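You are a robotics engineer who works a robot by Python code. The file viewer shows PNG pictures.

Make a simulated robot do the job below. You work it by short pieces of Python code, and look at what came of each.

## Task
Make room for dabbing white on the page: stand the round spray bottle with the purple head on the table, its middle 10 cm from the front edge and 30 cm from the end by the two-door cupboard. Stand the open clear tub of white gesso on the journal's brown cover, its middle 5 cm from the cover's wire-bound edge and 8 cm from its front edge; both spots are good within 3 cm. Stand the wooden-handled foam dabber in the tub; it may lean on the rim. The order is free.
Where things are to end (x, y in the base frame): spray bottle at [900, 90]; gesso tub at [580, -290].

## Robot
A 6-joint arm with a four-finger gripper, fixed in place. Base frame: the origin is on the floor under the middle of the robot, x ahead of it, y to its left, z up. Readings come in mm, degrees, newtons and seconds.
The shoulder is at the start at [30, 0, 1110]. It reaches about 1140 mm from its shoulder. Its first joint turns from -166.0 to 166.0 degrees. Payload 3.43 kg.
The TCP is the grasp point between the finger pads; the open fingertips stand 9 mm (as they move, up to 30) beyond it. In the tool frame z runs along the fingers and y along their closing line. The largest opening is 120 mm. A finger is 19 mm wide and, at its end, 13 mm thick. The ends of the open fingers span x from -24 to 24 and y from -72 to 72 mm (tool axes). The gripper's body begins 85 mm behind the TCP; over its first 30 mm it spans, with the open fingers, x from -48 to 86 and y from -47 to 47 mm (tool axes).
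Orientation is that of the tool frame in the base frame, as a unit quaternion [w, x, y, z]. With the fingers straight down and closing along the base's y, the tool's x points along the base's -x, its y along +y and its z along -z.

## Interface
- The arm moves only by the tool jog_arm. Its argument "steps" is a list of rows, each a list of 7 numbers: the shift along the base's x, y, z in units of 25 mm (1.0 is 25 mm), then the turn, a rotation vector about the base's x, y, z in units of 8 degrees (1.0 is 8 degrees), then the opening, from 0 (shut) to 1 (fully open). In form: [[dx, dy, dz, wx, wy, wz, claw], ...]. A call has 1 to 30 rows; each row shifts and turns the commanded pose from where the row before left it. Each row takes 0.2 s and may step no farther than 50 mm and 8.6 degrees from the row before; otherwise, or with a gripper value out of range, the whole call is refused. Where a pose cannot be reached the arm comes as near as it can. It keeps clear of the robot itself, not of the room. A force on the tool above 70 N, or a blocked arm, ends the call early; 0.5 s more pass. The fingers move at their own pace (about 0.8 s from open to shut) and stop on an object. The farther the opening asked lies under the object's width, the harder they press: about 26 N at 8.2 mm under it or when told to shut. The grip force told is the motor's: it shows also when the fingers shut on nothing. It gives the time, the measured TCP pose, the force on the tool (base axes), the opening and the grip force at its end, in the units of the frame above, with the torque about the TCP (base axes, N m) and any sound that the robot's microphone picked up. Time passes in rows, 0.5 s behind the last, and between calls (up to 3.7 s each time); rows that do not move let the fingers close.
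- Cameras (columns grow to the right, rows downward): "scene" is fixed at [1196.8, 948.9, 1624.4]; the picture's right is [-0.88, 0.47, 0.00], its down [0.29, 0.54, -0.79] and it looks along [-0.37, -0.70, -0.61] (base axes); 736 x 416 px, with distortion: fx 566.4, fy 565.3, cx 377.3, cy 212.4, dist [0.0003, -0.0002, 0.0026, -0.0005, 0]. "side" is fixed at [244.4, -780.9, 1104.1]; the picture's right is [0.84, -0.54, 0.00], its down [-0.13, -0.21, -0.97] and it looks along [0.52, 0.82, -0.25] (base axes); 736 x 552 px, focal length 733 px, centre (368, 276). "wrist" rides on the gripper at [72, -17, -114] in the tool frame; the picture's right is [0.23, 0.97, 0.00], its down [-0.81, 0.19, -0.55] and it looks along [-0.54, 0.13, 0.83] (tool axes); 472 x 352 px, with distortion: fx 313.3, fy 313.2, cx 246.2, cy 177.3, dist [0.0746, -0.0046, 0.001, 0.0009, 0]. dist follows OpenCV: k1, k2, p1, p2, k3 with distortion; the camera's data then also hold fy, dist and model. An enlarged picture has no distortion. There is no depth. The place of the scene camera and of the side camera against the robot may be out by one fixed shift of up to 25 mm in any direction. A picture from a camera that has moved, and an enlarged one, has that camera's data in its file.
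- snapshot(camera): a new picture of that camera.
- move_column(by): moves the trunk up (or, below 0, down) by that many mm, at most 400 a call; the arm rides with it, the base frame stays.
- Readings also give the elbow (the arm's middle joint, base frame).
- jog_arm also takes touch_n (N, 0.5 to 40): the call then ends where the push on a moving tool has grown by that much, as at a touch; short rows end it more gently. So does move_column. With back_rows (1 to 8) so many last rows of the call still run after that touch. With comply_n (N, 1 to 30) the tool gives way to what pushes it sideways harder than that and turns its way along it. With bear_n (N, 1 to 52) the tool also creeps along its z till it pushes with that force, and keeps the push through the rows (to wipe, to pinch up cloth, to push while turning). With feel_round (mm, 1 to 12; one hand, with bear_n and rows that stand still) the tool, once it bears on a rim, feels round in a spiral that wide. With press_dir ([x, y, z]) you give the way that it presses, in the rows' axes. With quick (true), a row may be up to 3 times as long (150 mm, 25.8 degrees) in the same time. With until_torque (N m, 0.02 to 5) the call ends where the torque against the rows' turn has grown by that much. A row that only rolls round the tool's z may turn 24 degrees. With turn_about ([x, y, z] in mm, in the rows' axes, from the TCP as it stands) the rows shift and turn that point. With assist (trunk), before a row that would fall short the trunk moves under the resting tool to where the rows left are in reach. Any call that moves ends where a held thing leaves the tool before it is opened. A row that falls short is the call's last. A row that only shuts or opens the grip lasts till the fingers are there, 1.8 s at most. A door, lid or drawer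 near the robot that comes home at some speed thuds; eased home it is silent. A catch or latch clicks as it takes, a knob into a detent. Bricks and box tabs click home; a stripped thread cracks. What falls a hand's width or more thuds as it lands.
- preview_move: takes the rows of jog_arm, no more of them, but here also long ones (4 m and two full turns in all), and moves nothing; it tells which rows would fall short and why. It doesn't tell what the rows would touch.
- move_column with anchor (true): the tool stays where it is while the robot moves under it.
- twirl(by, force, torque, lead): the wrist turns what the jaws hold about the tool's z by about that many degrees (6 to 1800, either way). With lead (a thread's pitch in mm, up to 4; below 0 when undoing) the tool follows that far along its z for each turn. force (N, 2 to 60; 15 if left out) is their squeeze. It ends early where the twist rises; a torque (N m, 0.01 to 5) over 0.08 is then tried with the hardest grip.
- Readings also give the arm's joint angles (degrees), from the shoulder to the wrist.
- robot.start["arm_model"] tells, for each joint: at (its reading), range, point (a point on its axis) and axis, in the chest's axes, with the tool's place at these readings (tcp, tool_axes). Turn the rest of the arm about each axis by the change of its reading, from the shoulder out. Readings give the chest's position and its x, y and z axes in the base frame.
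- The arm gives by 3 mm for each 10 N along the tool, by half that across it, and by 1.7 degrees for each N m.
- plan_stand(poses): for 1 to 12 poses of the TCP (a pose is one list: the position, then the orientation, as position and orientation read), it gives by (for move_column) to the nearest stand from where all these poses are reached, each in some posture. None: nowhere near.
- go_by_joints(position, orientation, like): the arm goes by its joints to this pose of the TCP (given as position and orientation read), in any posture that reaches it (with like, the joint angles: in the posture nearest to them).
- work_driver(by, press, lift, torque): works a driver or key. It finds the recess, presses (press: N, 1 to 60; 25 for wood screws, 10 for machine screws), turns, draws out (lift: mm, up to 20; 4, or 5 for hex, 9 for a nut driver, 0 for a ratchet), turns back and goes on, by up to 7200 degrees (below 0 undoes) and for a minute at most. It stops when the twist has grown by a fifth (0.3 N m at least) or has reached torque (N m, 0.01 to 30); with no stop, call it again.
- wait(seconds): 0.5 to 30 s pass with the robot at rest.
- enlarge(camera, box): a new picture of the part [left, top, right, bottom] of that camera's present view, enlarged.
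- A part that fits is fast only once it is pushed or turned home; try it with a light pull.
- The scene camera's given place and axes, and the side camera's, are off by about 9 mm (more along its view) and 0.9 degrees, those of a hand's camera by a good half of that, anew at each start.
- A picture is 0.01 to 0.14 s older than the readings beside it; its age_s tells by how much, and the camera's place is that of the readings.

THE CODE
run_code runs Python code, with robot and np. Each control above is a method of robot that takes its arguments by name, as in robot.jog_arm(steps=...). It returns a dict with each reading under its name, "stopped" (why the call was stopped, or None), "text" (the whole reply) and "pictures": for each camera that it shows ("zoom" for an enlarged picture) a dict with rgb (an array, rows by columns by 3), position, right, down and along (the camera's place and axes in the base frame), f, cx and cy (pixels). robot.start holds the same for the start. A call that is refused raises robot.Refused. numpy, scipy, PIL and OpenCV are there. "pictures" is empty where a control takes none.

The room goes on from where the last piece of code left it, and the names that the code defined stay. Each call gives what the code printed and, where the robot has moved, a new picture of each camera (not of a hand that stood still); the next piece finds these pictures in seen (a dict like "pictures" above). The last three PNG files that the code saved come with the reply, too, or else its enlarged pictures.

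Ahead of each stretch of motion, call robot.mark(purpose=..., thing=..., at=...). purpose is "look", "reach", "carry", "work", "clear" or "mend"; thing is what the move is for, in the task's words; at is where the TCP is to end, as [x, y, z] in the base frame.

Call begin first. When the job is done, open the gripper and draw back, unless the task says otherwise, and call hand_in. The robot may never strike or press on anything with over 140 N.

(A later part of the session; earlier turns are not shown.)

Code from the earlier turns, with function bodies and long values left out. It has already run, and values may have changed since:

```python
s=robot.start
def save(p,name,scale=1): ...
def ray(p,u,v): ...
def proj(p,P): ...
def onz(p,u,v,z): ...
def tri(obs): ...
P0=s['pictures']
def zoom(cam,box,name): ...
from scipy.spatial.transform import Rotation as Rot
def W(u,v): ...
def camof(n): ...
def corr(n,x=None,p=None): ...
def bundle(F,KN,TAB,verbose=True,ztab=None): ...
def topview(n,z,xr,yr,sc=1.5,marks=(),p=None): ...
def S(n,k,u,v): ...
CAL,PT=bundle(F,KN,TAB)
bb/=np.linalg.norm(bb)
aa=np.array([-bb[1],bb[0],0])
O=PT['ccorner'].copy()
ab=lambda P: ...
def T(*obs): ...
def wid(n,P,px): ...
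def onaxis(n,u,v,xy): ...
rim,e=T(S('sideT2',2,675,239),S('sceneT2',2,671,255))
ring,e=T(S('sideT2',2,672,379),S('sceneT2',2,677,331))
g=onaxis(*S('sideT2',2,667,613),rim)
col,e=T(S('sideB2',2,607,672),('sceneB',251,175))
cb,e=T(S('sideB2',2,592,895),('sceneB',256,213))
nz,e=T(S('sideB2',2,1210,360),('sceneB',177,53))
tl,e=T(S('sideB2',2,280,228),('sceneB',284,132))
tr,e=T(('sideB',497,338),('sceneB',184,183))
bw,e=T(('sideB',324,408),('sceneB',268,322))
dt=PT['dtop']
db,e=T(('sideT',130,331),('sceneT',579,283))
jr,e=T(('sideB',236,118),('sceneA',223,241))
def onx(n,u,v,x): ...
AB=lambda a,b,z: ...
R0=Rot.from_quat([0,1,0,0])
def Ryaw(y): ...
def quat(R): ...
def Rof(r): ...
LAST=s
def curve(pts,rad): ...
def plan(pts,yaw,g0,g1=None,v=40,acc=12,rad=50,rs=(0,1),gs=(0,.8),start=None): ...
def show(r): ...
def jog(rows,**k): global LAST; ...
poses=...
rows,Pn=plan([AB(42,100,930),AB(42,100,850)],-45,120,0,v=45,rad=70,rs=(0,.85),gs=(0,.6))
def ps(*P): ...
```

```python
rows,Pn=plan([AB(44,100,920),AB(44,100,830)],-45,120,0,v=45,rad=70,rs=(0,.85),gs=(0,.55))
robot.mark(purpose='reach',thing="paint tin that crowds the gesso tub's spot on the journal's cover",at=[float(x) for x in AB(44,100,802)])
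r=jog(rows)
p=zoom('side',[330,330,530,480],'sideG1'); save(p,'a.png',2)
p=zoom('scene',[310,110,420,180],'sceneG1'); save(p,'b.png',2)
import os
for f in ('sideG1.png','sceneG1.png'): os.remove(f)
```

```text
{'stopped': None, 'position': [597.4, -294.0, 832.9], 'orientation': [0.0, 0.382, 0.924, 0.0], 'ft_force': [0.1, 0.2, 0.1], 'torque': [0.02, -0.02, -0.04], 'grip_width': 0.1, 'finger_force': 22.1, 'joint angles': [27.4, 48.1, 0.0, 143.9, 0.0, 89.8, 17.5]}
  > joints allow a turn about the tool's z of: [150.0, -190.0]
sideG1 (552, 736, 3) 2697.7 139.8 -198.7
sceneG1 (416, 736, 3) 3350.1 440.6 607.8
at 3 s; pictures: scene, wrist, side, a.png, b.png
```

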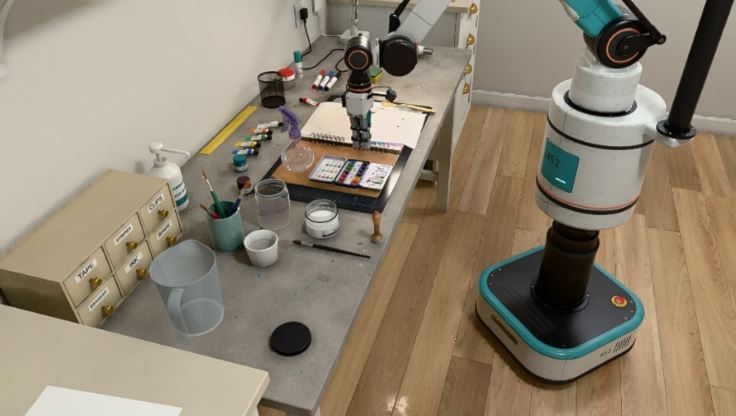

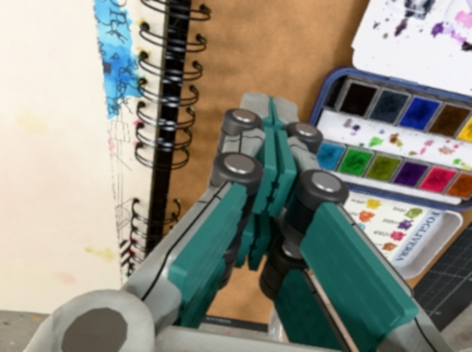

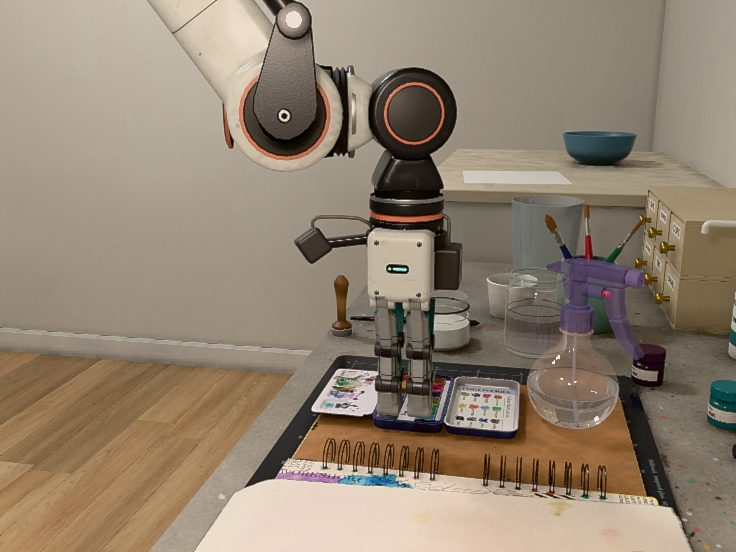

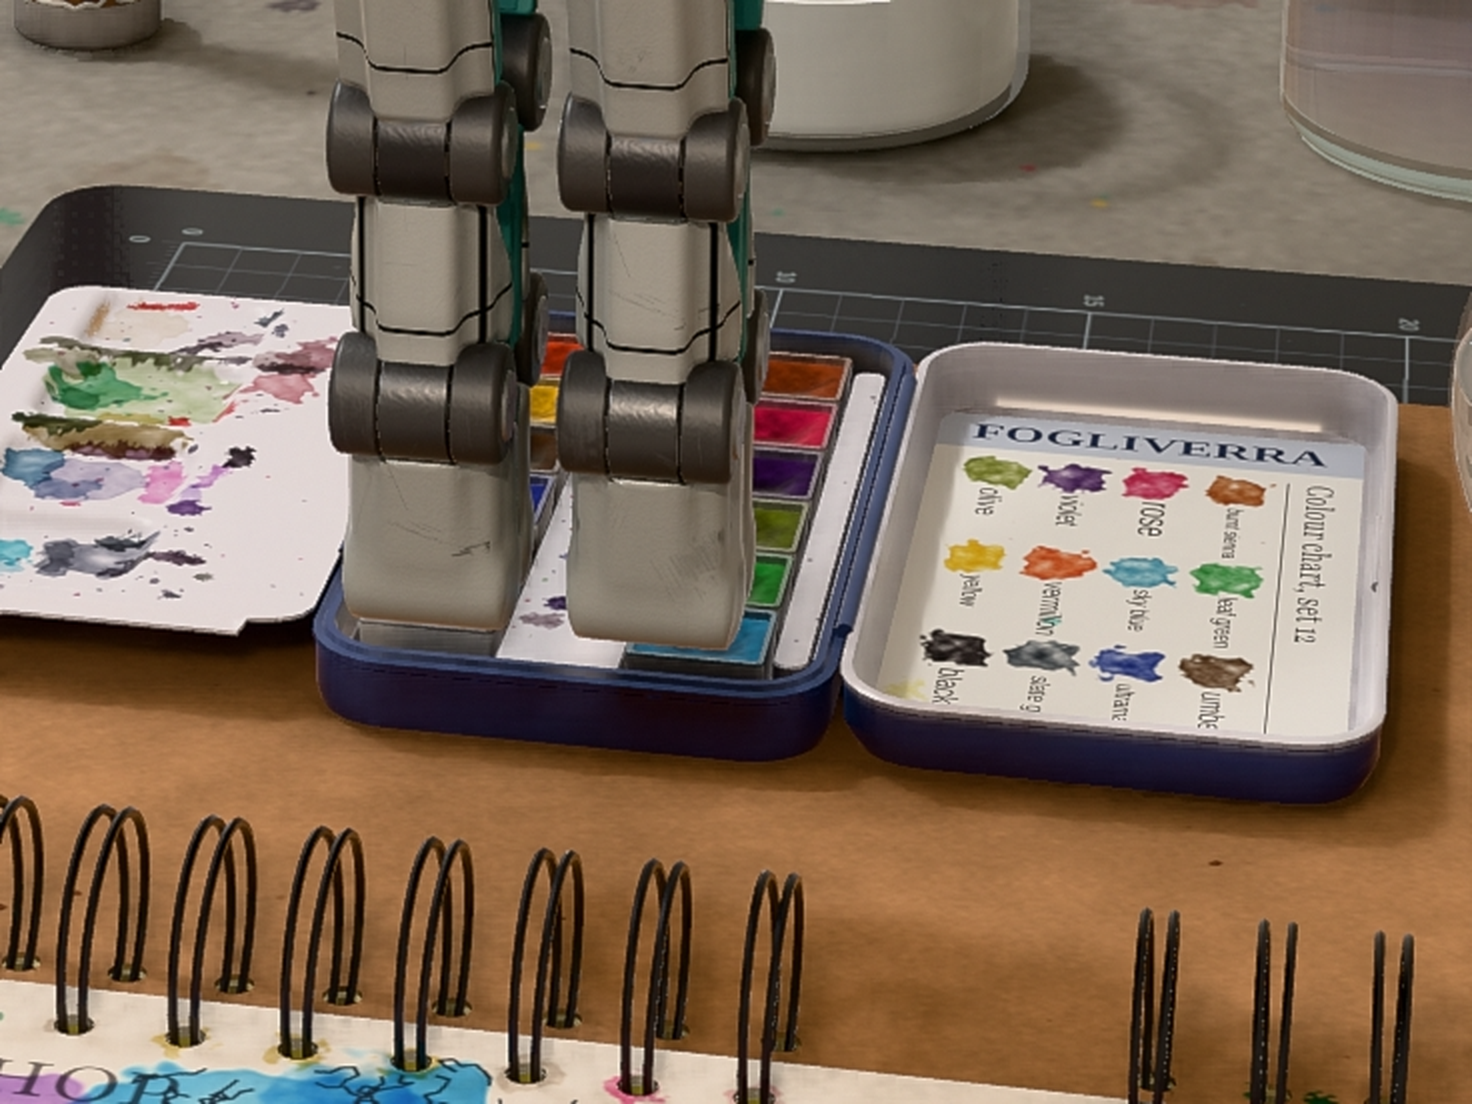

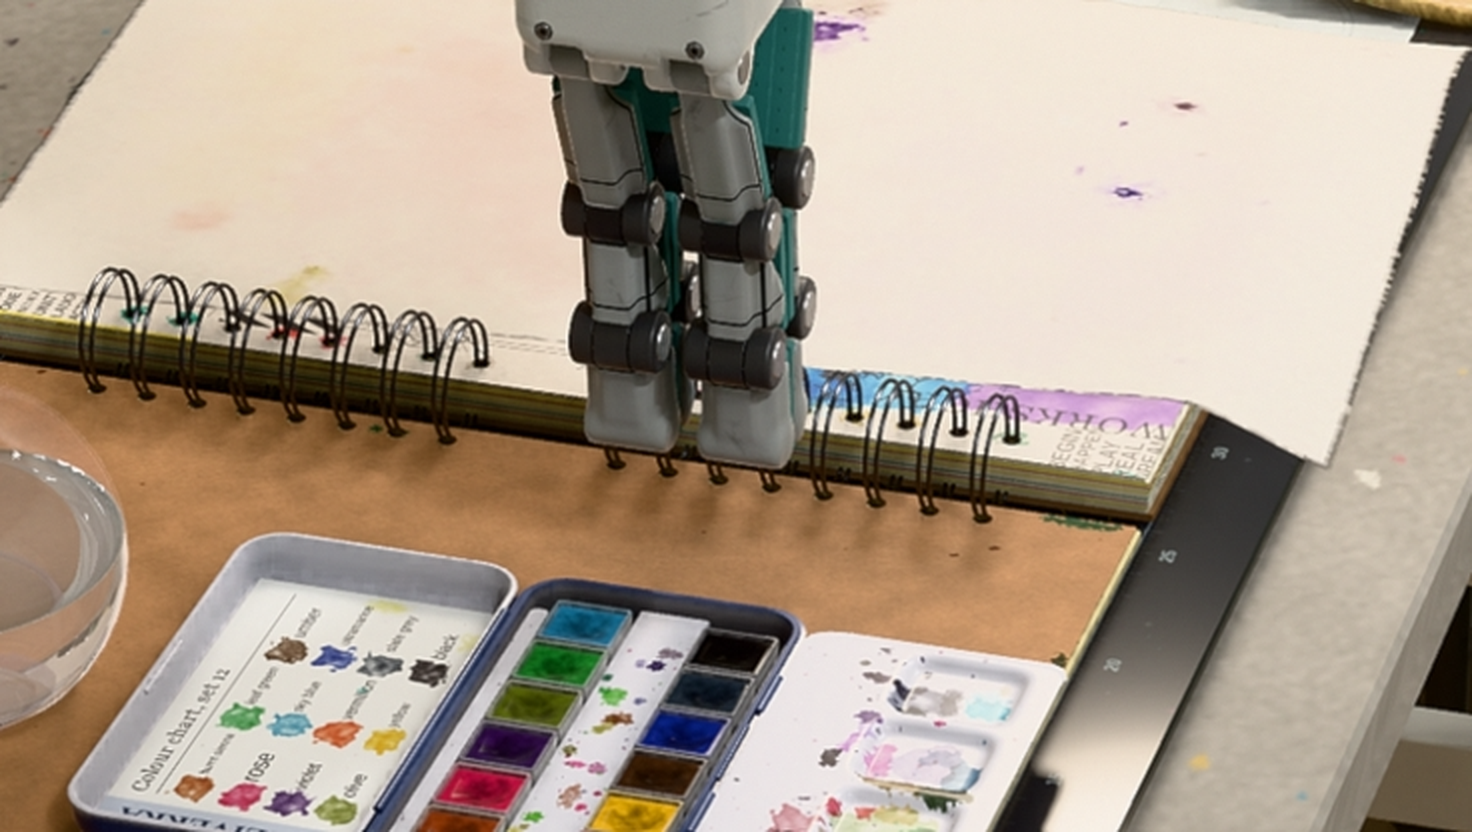

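```python
w=seen['wrist'];Rr=Rof(r)
print('cam in tool now',Rr.inv().apply(w['position']-np.array(r['position'])),'start',Rof(s).inv().apply(P0['wrist']['position']-np.array(s['position'])))
print(r['text'])
q=robot.snapshot(camera='wrist');print(q['text'],q['pictures']['wrist']['position'],w['position'])
def toolplane(n,u,v,r,axis,val):
    o,d=ray(corr(n),u,v);Ri=Rof(r).inv();o=Ri.apply(o-np.array(r['position']));d=Ri.apply(d)
    return o+d*(val-o[axis])/d[axis]
print('side tips',[toolplane(*S('sideG1',2,u,v),r,1,-11) for u,v in [(423,625),(648,645)]])
print('scene tips',[toolplane(*S('sceneG1',2,u,v),r,1,11) for u,v in [(628,448),(742,463)]])
print('side knuckle',[toolplane(*S('sideG1',2,u,v),r,1,-12) for u,v in [(422,398),(650,421),(420,143),(652,156)]])
print('scene knuckle',[toolplane(*S('sceneG1',2,u,v),r,1,12) for u,v in [(620,338),(735,354),(612,211),(730,228)]])
print(ab(np.array(r['position'])))
p=zoom('wrist',[0,0,472,352],'wrist1'); save(p,'wrist1.png',3)
```

```text
cam in tool now [  72.4  -17.5 -115. ] start [  74.6  -19.2 -114.5]
clock: 3.2
position: [597.4, -294.0, 832.9]
orientation: [0.0, 0.382, 0.924, 0.0]
ft_force: [0.1, 0.2, 0.1]
torque: [0.02, -0.02, -0.04]
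grip_width: 0.1
finger_force: 22.1
joint angles: [27.4, 48.1, 0.0, 143.9, 0.0, 89.8, 17.5]
elbow: [307.7, -140.7, 1386.9]
joints allow a turn about the tool's z of: [150.0, -190.0]
trunk travel left (down, up): [-97.0, 443.0]
chest position: [3.8, -1.7, 1109.9]
chest axes: [[1.0, 0.0, -0.0032], [0.0, 1.0, 0.0009], [0.0032, -0.0009, 1.0]]
taken [ 533.8 -255.3  947.9] [ 533.8 -255.3  947.9]
side tips [array([ 15.5, -11. ,  25.2]), array([-12.3, -11. ,  25.3])]
scene tips [array([-12.5,  11. ,  28.4]), array([15.7, 11. , 27.9])]
side knuckle [array([ 15.3, -12. ,  -5.2]), array([-12.5, -12. ,  -4.5]), array([ 15.5, -12. , -37.9]), array([-12.5, -12. , -38.2])]
scene knuckle [array([-13.1,  12. ,  -1.7]), array([15. , 12. , -1.9]), array([-13.8,  12. , -34.9]), array([ 14.6,  12. , -34.8])]
[ 40.9  99.5 832.9]
wrist1 (351, 472, 3) 319.1 243.0 176.8
at 3 s; pictures: wrist1.png
```

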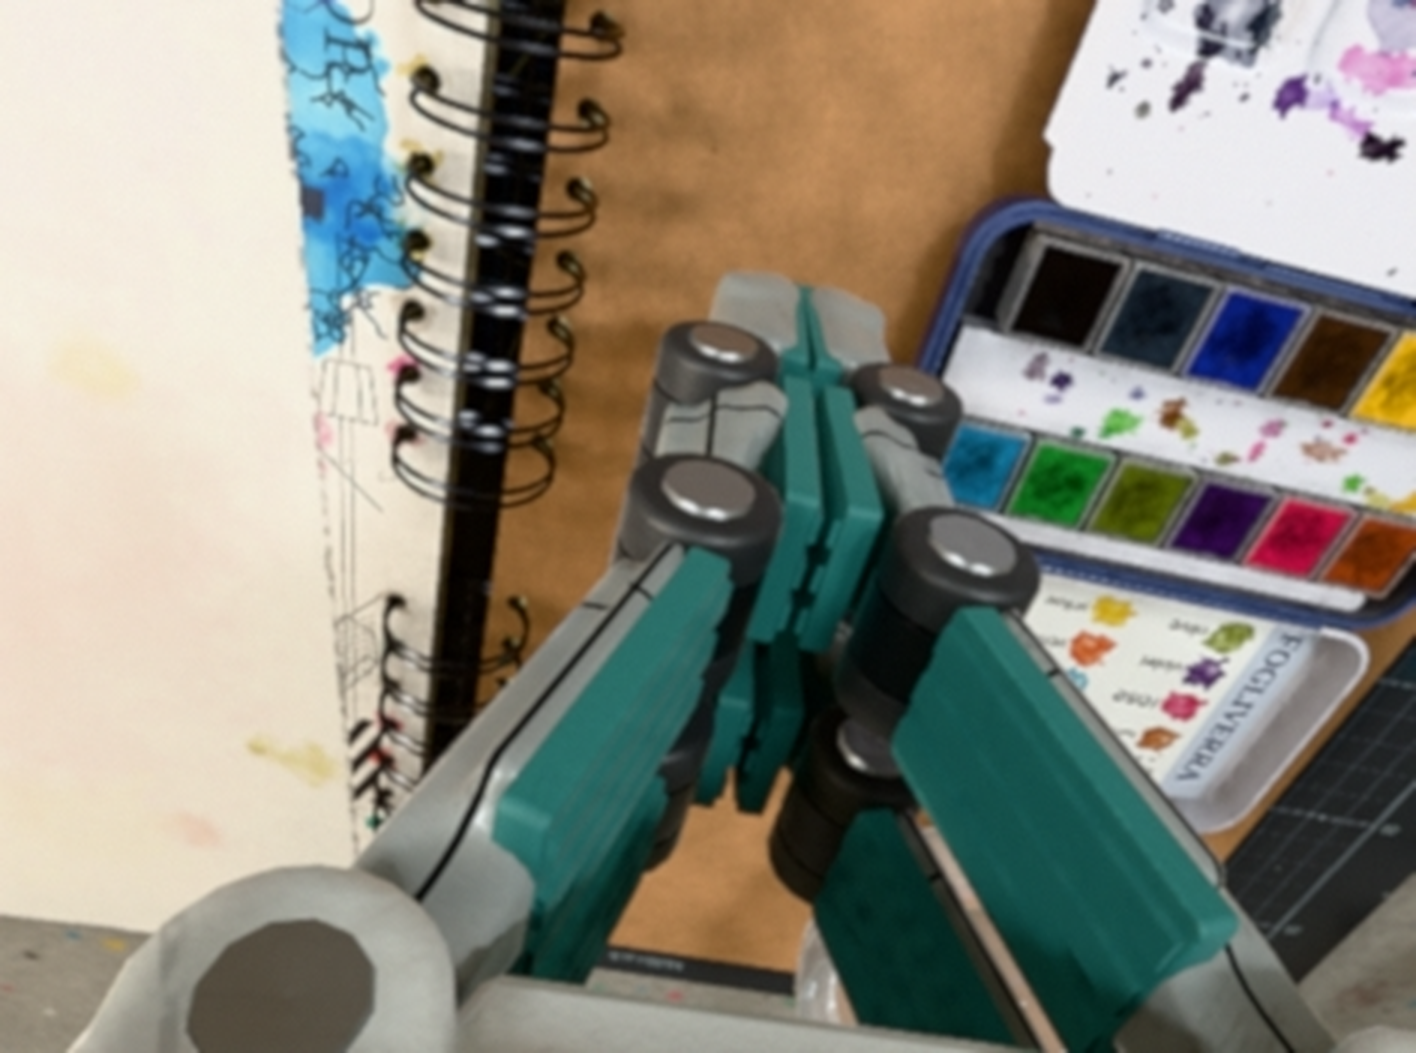

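```python
p0=np.array(LAST['position'])
up=np.array([0,0,1.])
e=p0+41*aa+1*bb-33*up
rows,Pn=plan([p0+2*aa+1*bb-33*up,e],-45,0,v=5,acc=4,rad=12)
print(len(rows))
robot.mark(purpose='work',thing="paint tin that crowds the gesso tub's spot on the journal's cover",at=[float(x) for x in e])
r=jog(rows,touch_n=10)
def zs(cam,box,name,k=2):
    p=zoom(cam,box,name);save(p,name+'.png',k);return p
zs('scene',[310,125,420,195],'sceneG2');zs('side',[300,330,560,480],'sideG2');
```

```text
15
{'stopped': None, 'position': [626.6, -264.6, 798.7], 'orientation': [0.0, 0.382, 0.924, -0.001], 'ft_force': [-0.1, 0.1, 1.2], 'torque': [0.01, 0.05, 0.03], 'grip_width': 0.1, 'finger_force': 22.1, 'joint angles': [24.0, 52.9, 0.0, 145.5, 0.0, 89.8, 20.9]}
  > joints allow a turn about the tool's z of: [150.0, -190.0]
sceneG2 (416, 736, 3) 3354.0 440.7 519.0
sideG2 (552, 736, 3) 2075.2 192.5 -89.2
at 7 s; pictures: scene, wrist, side, sceneG2.png, sideG2.png
```

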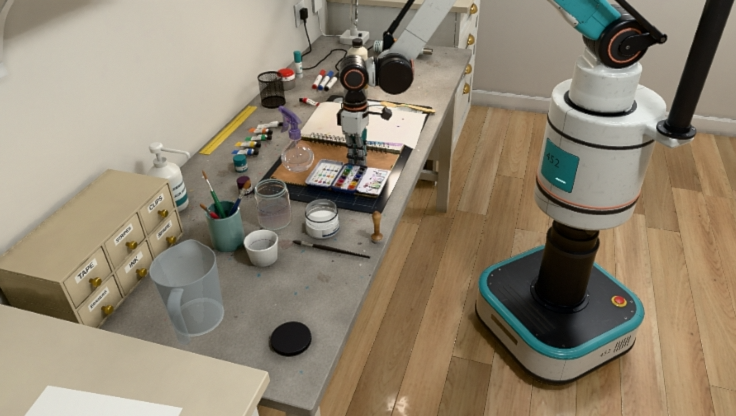

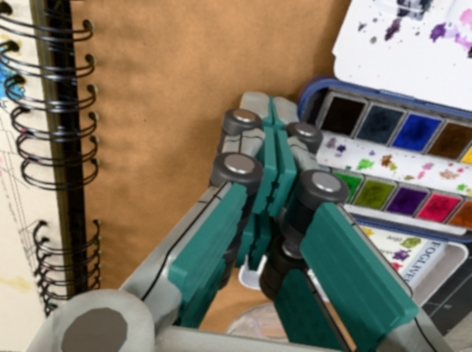

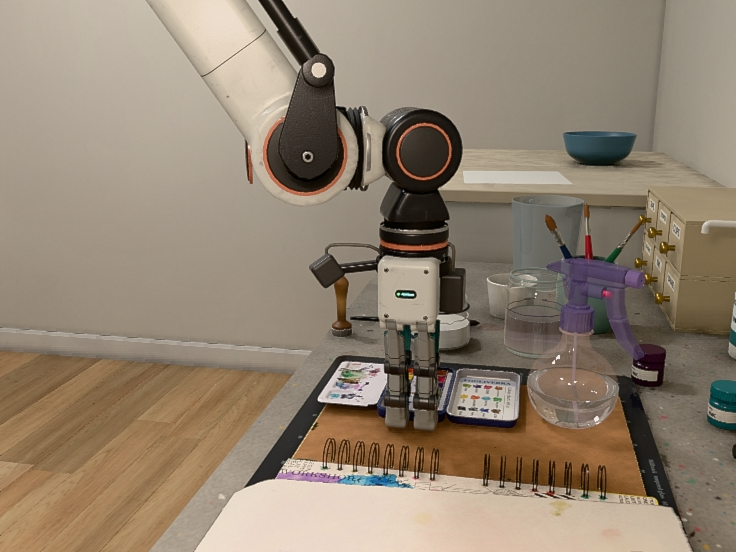

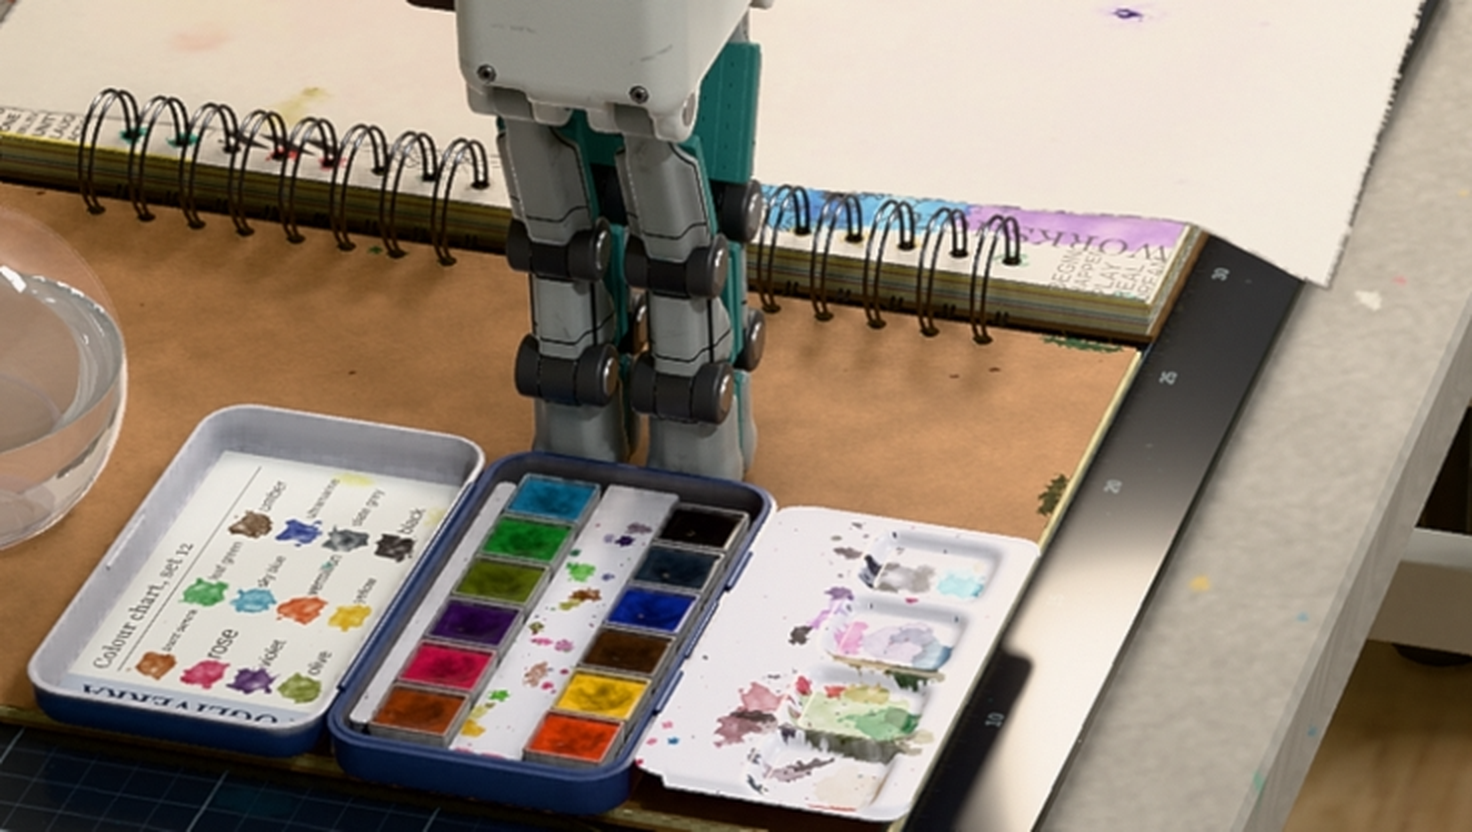

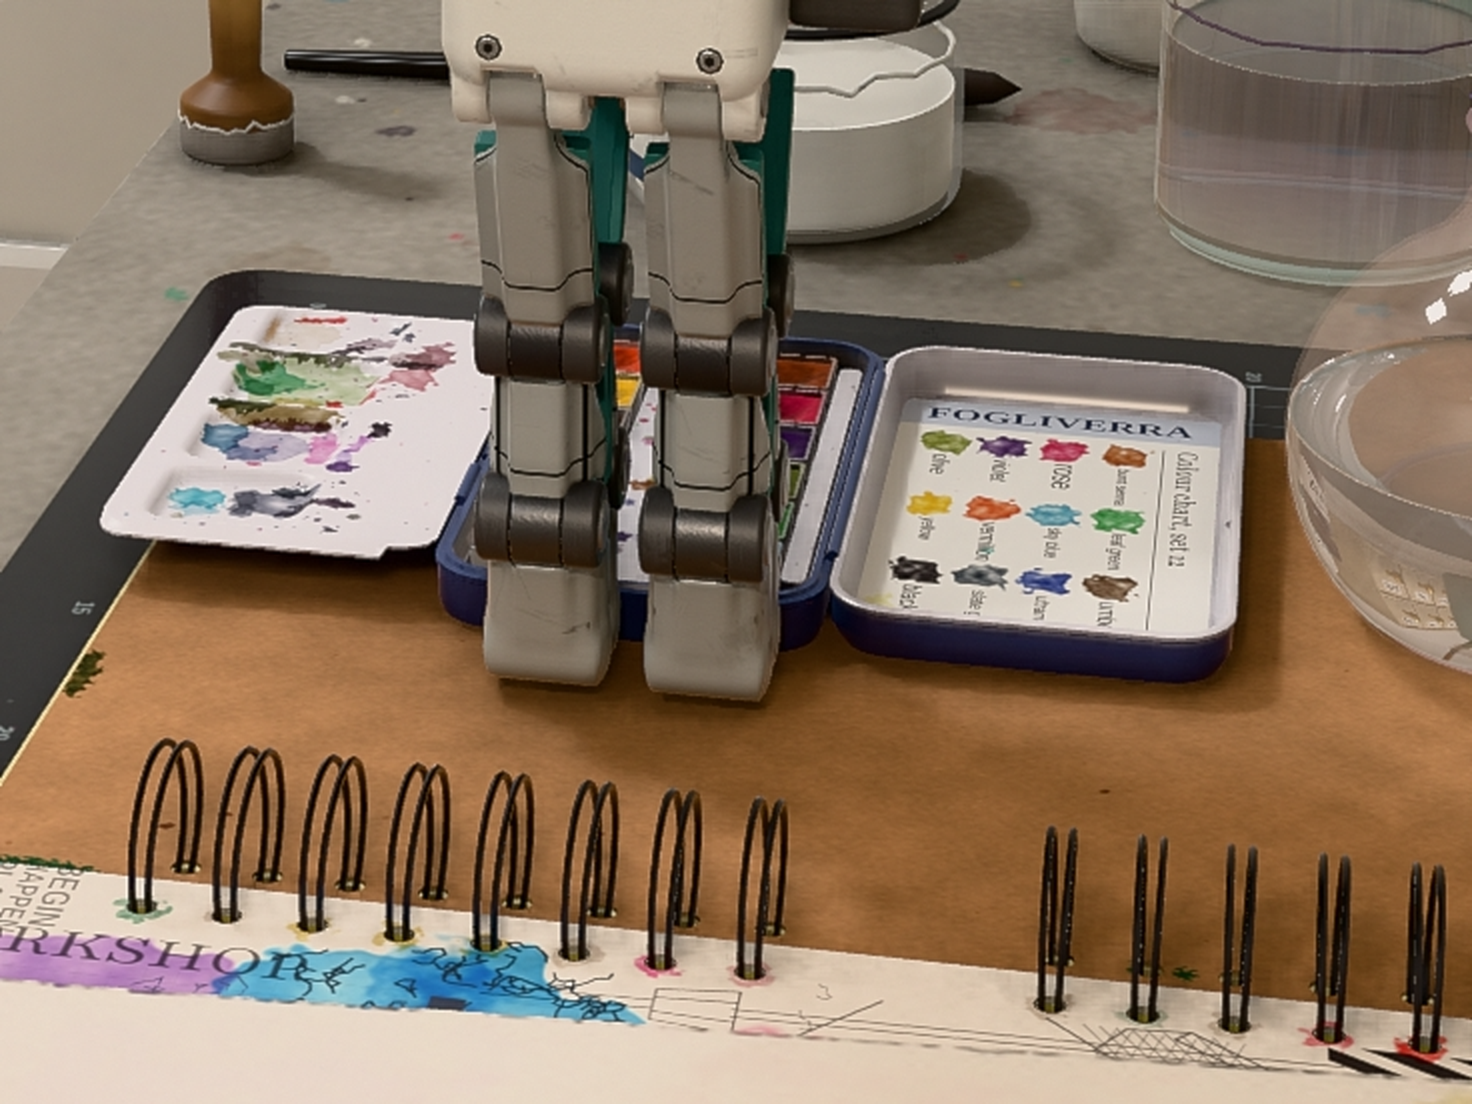

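```python
for k,a_,b_ in [('cumber',(251,524),(1110,588)),('cblack',(396,547),(916,570)),('csienna',(156,664),(1127,455)),('h1',(983,338),(187,867))]:
    X,e=T(S('sceneG2',2,*a_),S('sideG2',2,*b_));print(k,ab(X)-ab(PT[k]),e)
r=LAST
print('side knuckle',[toolplane(*S('sideG2',2,u,v),r,1,-12) for u,v in [(546,523),(710,537),(546,338),(708,350)]])
print('scene knuckle',[toolplane(*S('sceneG2',2,u,v),r,1,12) for u,v in [(567,371),(682,388),(558,247),(677,263)]])
print(ab(np.array(r['position'])))
def Rt(yaw,tilt=0): return Rot.from_euler('z',yaw,degrees=True)*Rot.from_euler('y',-tilt,degrees=True)*R0
print(Rt(-79,30).as_matrix().T*100)
def plan(pts,R,g0,g1=None,v=40,acc=12,rad=50,rs=(0,1),gs=(0,.8),start=None,wmax=8.3):
    st=LAST if start is None else start
    if g1 is None: g1=g0
    C,sl=curve([st['position']]+list(pts),rad);L=sl[-1]
    rv=np.zeros(3) if R is None else np.degrees((R*Rof(st).inv()).as_rotvec())
    for n in range(1,61):
        i=np.arange(n);w=np.minimum(np.minimum((i+.6)*acc,(n-i-.4)*acc),v)
        if w.sum()<L: continue
        u=np.r_[0,np.cumsum(w)]/w.sum()
        fr=np.clip((u-rs[0])/(rs[1]-rs[0]),0,1)
        if np.diff(fr).max()*np.linalg.norm(rv)<=wmax: break
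    Pn=np.array([np.interp(u*L,sl,C[:,k]) for k in range(3)]).T
    g=g0+(g1-g0)*np.clip((u[1:]-gs[0])/(gs[1]-gs[0]),0,1)
    rows=np.c_[np.diff(Pn,axis=0)/25,np.outer(np.diff(fr),rv)/8,g/120]
    return rows.tolist(),Pn
def ST(P,R): return {'position':P,'orientation':quat(R)}
RB=Rt(-78.8,30);zb=RB.apply([0,0,1])
COL=np.array([773.7,-332.2,873.5])
GB=COL-16*zb
RB2=Rt(-15,30);zb2=RB2.apply([0,0,1]);GB2=np.array([900,91,863.5])-16*zb2
p0=np.array(LAST['position'])
r1,P1=plan([p0-4*aa+50*up,GB-95*zb,GB-55*zb],RB,0,70,rs=(.15,.85),gs=(.2,.7),rad=40)
r2,P2=plan([GB],RB,70,start=ST(P1[-1],RB))
r3,P3=plan([GB+100*up,[800,-100,990],GB2+105*up,GB2+10*up],RB2,0,start=ST(GB,RB),rs=(.15,.8),v=40,acc=8,rad=70)
print(len(r1),len(r2),len(r3));print(P1);print(P3)
print(robot.preview_move(steps=r1+r2)['text'])
def jump(P,R,g=0.5): return [list((np.array(P)-np.array(LAST['position']))/25)+list(np.degrees((R*Rof(LAST).inv()).as_rotvec())/8)+[g]]
print(robot.preview_move(steps=np.array(jump(GB,RB)+r3).tolist())['text'])
```

```text
cumber [23.  -0.2  0.4] [0.3, 0.3]
cblack [23.5 -0.6  0.1] [0.1, 0.1]
csienna [23.5  0.1  0.3] [0.1, 0.1]
h1 [-0.2  0.   0.2] [0.1, 0.1]
side knuckle [array([ 14.3, -12. ,  -5.8]), array([-13.5, -12. ,  -5.6]), array([ 14.3, -12. , -39.1]), array([-12.8, -12. , -39. ])]
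scene knuckle [array([-13.3,  12. ,  -3.1]), array([14.6, 12. , -3.3]), array([-14.1,  12. , -36. ]), array([ 14.4,  12. , -36.5])]
[ 82.3  99.4 798.7]
[[-16.5  85.  -50. ]
 [ 98.2  19.1  -0. ]
 [  9.5 -49.1 -86.6]]
11 5 20
[[ 626.6 -264.6  798.7]
 [ 626.3 -264.9  804.4]
 [ 625.7 -265.8  819.6]
 [ 630.6 -267.3  843.6]
 [ 648.3 -269.2  869.6]
 [ 672.  -271.   890.6]
 [ 695.9 -272.8  911.3]
 [ 719.8 -274.6  932.1]
 [ 744.2 -277.   952.2]
 [ 763.6 -286.8  952.6]
 [ 766.3 -294.6  939.9]
 [ 766.8 -297.4  935. ]]
[[ 772.1 -324.4  887.4]
 [ 772.1 -324.4  892. ]
 [ 772.1 -324.4  904.2]
 [ 772.2 -324.2  924.2]
 [ 772.8 -318.8  951.2]
 [ 775.5 -297.   977.9]
 [ 780.1 -260.7  988. ]
 [ 784.8 -222.6  988.6]
 [ 789.5 -184.5  989. ]
 [ 794.9 -146.5  989.4]
 [ 803.3 -109.1  989.3]
 [ 815.   -72.6  988.6]
 [ 830.   -37.3  987.5]
 [ 846.5   -2.7  986.1]
 [ 863.    31.9  984.7]
 [ 879.    65.3  975.8]
 [ 889.4   87.   950.9]
 [ 892.1   92.8  924.2]
 [ 892.3   93.1  904.2]
 [ 892.3   93.1  892. ]
 [ 892.3   93.1  887.4]]
every row is in reach
every row is in reach
at 7 s; pictures: scene, wrist, side
```

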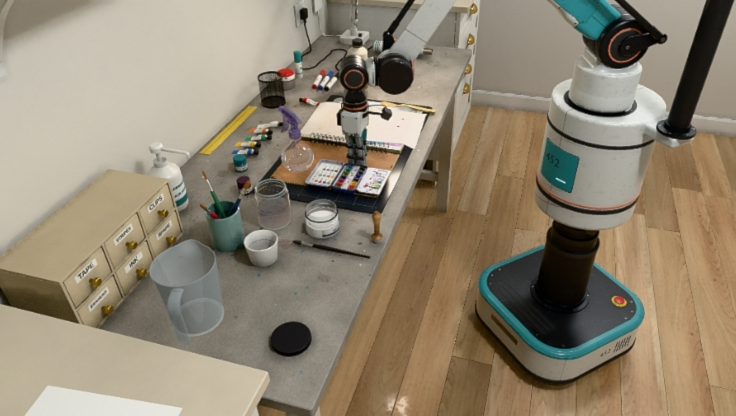

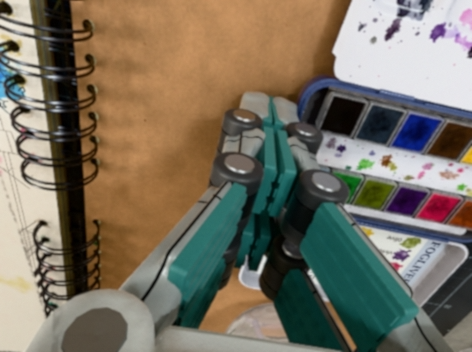

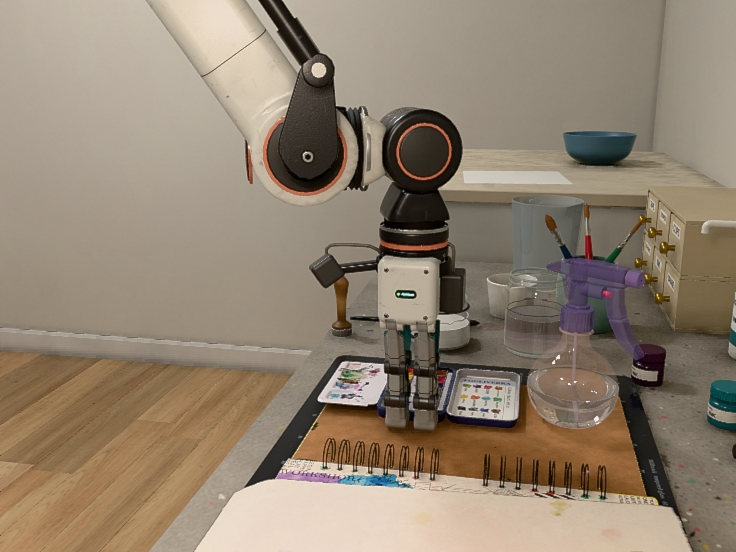

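```python
def ext(g): return np.sqrt(54.8**2-(g/2+11.8-27)**2)-25.5
def box(x0,x1,y0,y1,z0,z1,d=5):
    g=np.meshgrid(*[np.linspace(a,b,max(2,int(abs(b-a)/d)+1)) for a,b in((x0,x1),(y0,y1),(z0,z1))]);return np.c_[[k.ravel() for k in g]].T
def handpts(g):
    e=ext(g)+1;P=[]
    for sg in(-1,1):
        P+=[box(-24,24,sg*g/2,sg*(g/2+13),e-24,e),box(-26,26,sg*g/2,sg*(g/2+21),e-75,e-24)]
    P+=[box(-50,50,-47,47,-180,-85,12),box(50,100,-40,10,-140,-90,12)]
    return np.vstack(P)
def dcyl(P,c,r,z0,z1):
    a=np.hypot(P[:,0]-c[0],P[:,1]-c[1])-r;b=np.maximum(z0-P[:,2],P[:,2]-z1)
    return (np.hypot(np.maximum(a,0),np.maximum(b,0))+np.minimum(np.maximum(a,b),0)).min()
def dcap(P,a,b,r):
    a=np.array(a,float);b=np.array(b,float);t=np.clip((P-a)@(b-a)/max((b-a)@(b-a),1e-6),0,1);return (np.linalg.norm(P-a-np.outer(t,b-a),axis=1)-r).min()
def bottle(c,z0,yaw):
    h=np.array([np.cos(np.radians(yaw)),np.sin(np.radians(yaw)),0]);c=np.array([c[0],c[1],z0])
    return lambda P:min(dcap(P,c+35*up,c+35*up,44),dcyl(P,c,16,z0,z0+115),dcap(P,c-30*h+152*up,c+58*h+154*up,10),dcap(P,c+115*up,c+150*up,11),dcap(P,c+38*h+140*up,c+66*h+82*up,9))
OBJ={'bottle':bottle(COL,770,-78.8),'tub':lambda P:dcyl(P,(820.7,-60.9),40,760,823),'jar':lambda P:dcyl(P,(910,-148.5),43,760,858),
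'dab':lambda P:dcyl(P,(726.7,38.5),11,760,844),'cup':lambda P:dcyl(P,(980,-29),38,760,815),'brushes':lambda P:dcyl(P,(1028,-128),80,760,930),'jug':lambda P:dcyl(P,(1153,73),70,760,905),
'wire':lambda P:dcap(P,AB(-7.3,38,779),AB(-7.3,270,779),15),'brush':lambda P:dcap(P,PT['bend'],PT['btip'],6)}
def check(rows,start=None):
    st=LAST if start is None else start;p=np.array(st['position'],float);R=Rof(st);best={k:(1e9,0) for k in OBJ}
    for i,w in enumerate(rows):
        H=handpts(w[6]*120)
        for j in range(3):
            p=p+np.array(w[:3])*25/3;R=Rot.from_rotvec(np.radians(np.array(w[3:6])*8/3))*R;P=R.apply(H)+p
            for k,f in OBJ.items(): best[k]=min(best[k],(round(float(f(P))),i))
    print(best)
h=np.array([np.cos(np.radians(-78.8)),np.sin(np.radians(-78.8)),0])
p0=np.array(LAST['position'])
r1,P1=plan([p0-4*aa+55*up,GB-110*h+20*up,GB-45*h+8*up],RB,0,75,rs=(.15,.8),gs=(.2,.65),rad=45)
print(len(r1),P1);check(r1)
r2,P2=plan([GB],RB,75,start=ST(P1[-1],RB));check(r2,ST(P1[-1],RB))
print(robot.preview_move(steps=r1+r2)['text'])
```

```text
12 [[ 626.6 -264.6  798.7]
 [ 626.4 -264.8  803.5]
 [ 625.7 -265.5  816.2]
 [ 628.4 -265.   836.6]
 [ 642.6 -259.7  858. ]
 [ 664.2 -251.2  870.8]
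 [ 687.1 -242.   880.5]
 [ 710.1 -232.8  890.2]
 [ 734.4 -228.2  899.1]
 [ 754.2 -243.7  901.6]
 [ 760.1 -263.3  898.5]
 [ 762.5 -275.6  896.2]
 [ 763.4 -280.2  895.4]]
{'bottle': (26, 11), 'tub': (114, 7), 'jar': (83, 8), 'dab': (157, 7), 'cup': (225, 8), 'brushes': (153, 8), 'jug': (364, 8), 'wire': (56, 0), 'brush': (215, 7)}
{'bottle': (19, 3), 'tub': (125, 0), 'jar': (97, 0), 'dab': (195, 0), 'cup': (244, 0), 'brushes': (157, 0), 'jug': (374, 0), 'wire': (118, 3), 'brush': (236, 0)}
every row is in reach
at 7 s; pictures: scene, wrist, side
```

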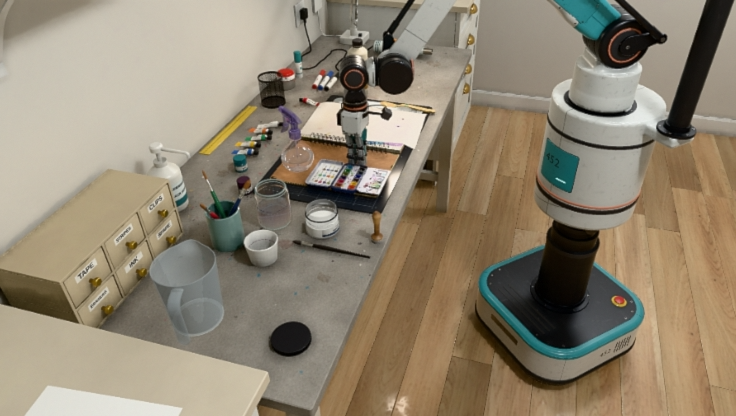

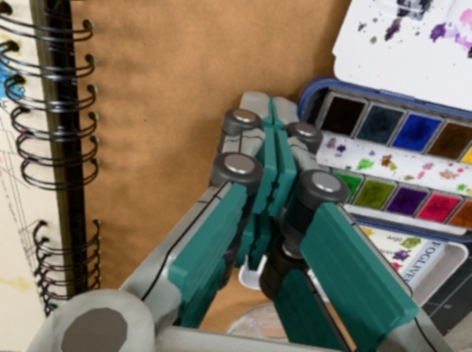

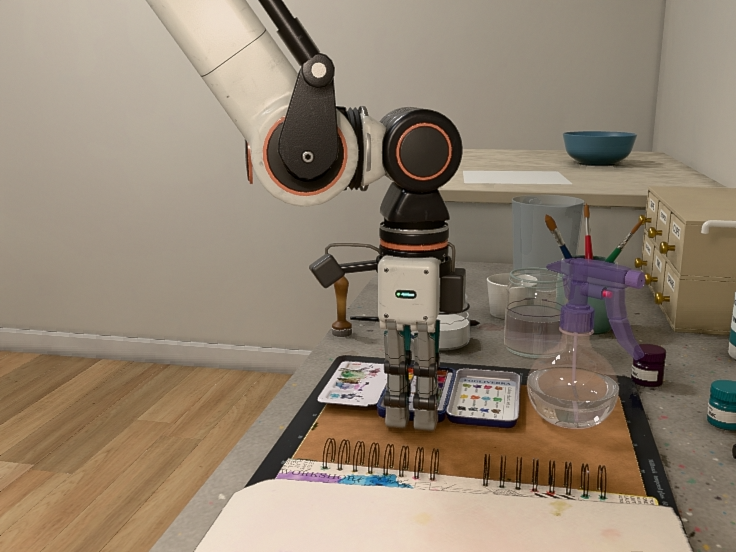

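```python
OFF=np.array([-1.5,-1.8,-1.])
r1,P1=plan([p0-4*aa+55*up,GB+OFF-110*h+20*up,GB+OFF],RB,0,75,rs=(.13,.7),gs=(.18,.56),rad=45,acc=9)
print(len(r1));check(r1)
robot.mark(purpose='reach',thing='round spray bottle with the purple head',at=[float(x) for x in GB+OFF])
r=jog(r1)
zs('scene',[240,85,370,175],'sceneG3');zs('side',[480,230,680,400],'sideG3');zs('wrist',[0,0,472,352],'wrist3');
```

```text
14
{'bottle': (17, 13), 'tub': (114, 7), 'jar': (84, 8), 'dab': (162, 7), 'cup': (227, 8), 'brushes': (155, 8), 'jug': (366, 8), 'wire': (56, 0), 'brush': (217, 7)}
{'stopped': None, 'position': [770.4, -326.3, 886.2], 'orientation': [0.202, 0.615, 0.745, -0.163], 'ft_force': [0.1, -0.4, 0.5], 'torque': [-0.01, -0.01, -0.01], 'grip_width': 75.3, 'finger_force': 0.1, 'joint angles': [16.1, 55.9, 0.0, 129.2, -27.1, 76.5, 66.4]}
  > joints allow a turn about the tool's z of: [100.0, -230.0]
sceneG3 (416, 736, 3) 2604.2 700.4 588.2
sideG3 (552, 736, 3) 2380.3 -320.4 149.4
wrist3 (351, 472, 3) 319.1 243.0 176.8
at 10 s; pictures: scene, wrist, side, sceneG3.png, sideG3.png, wrist3.png
```

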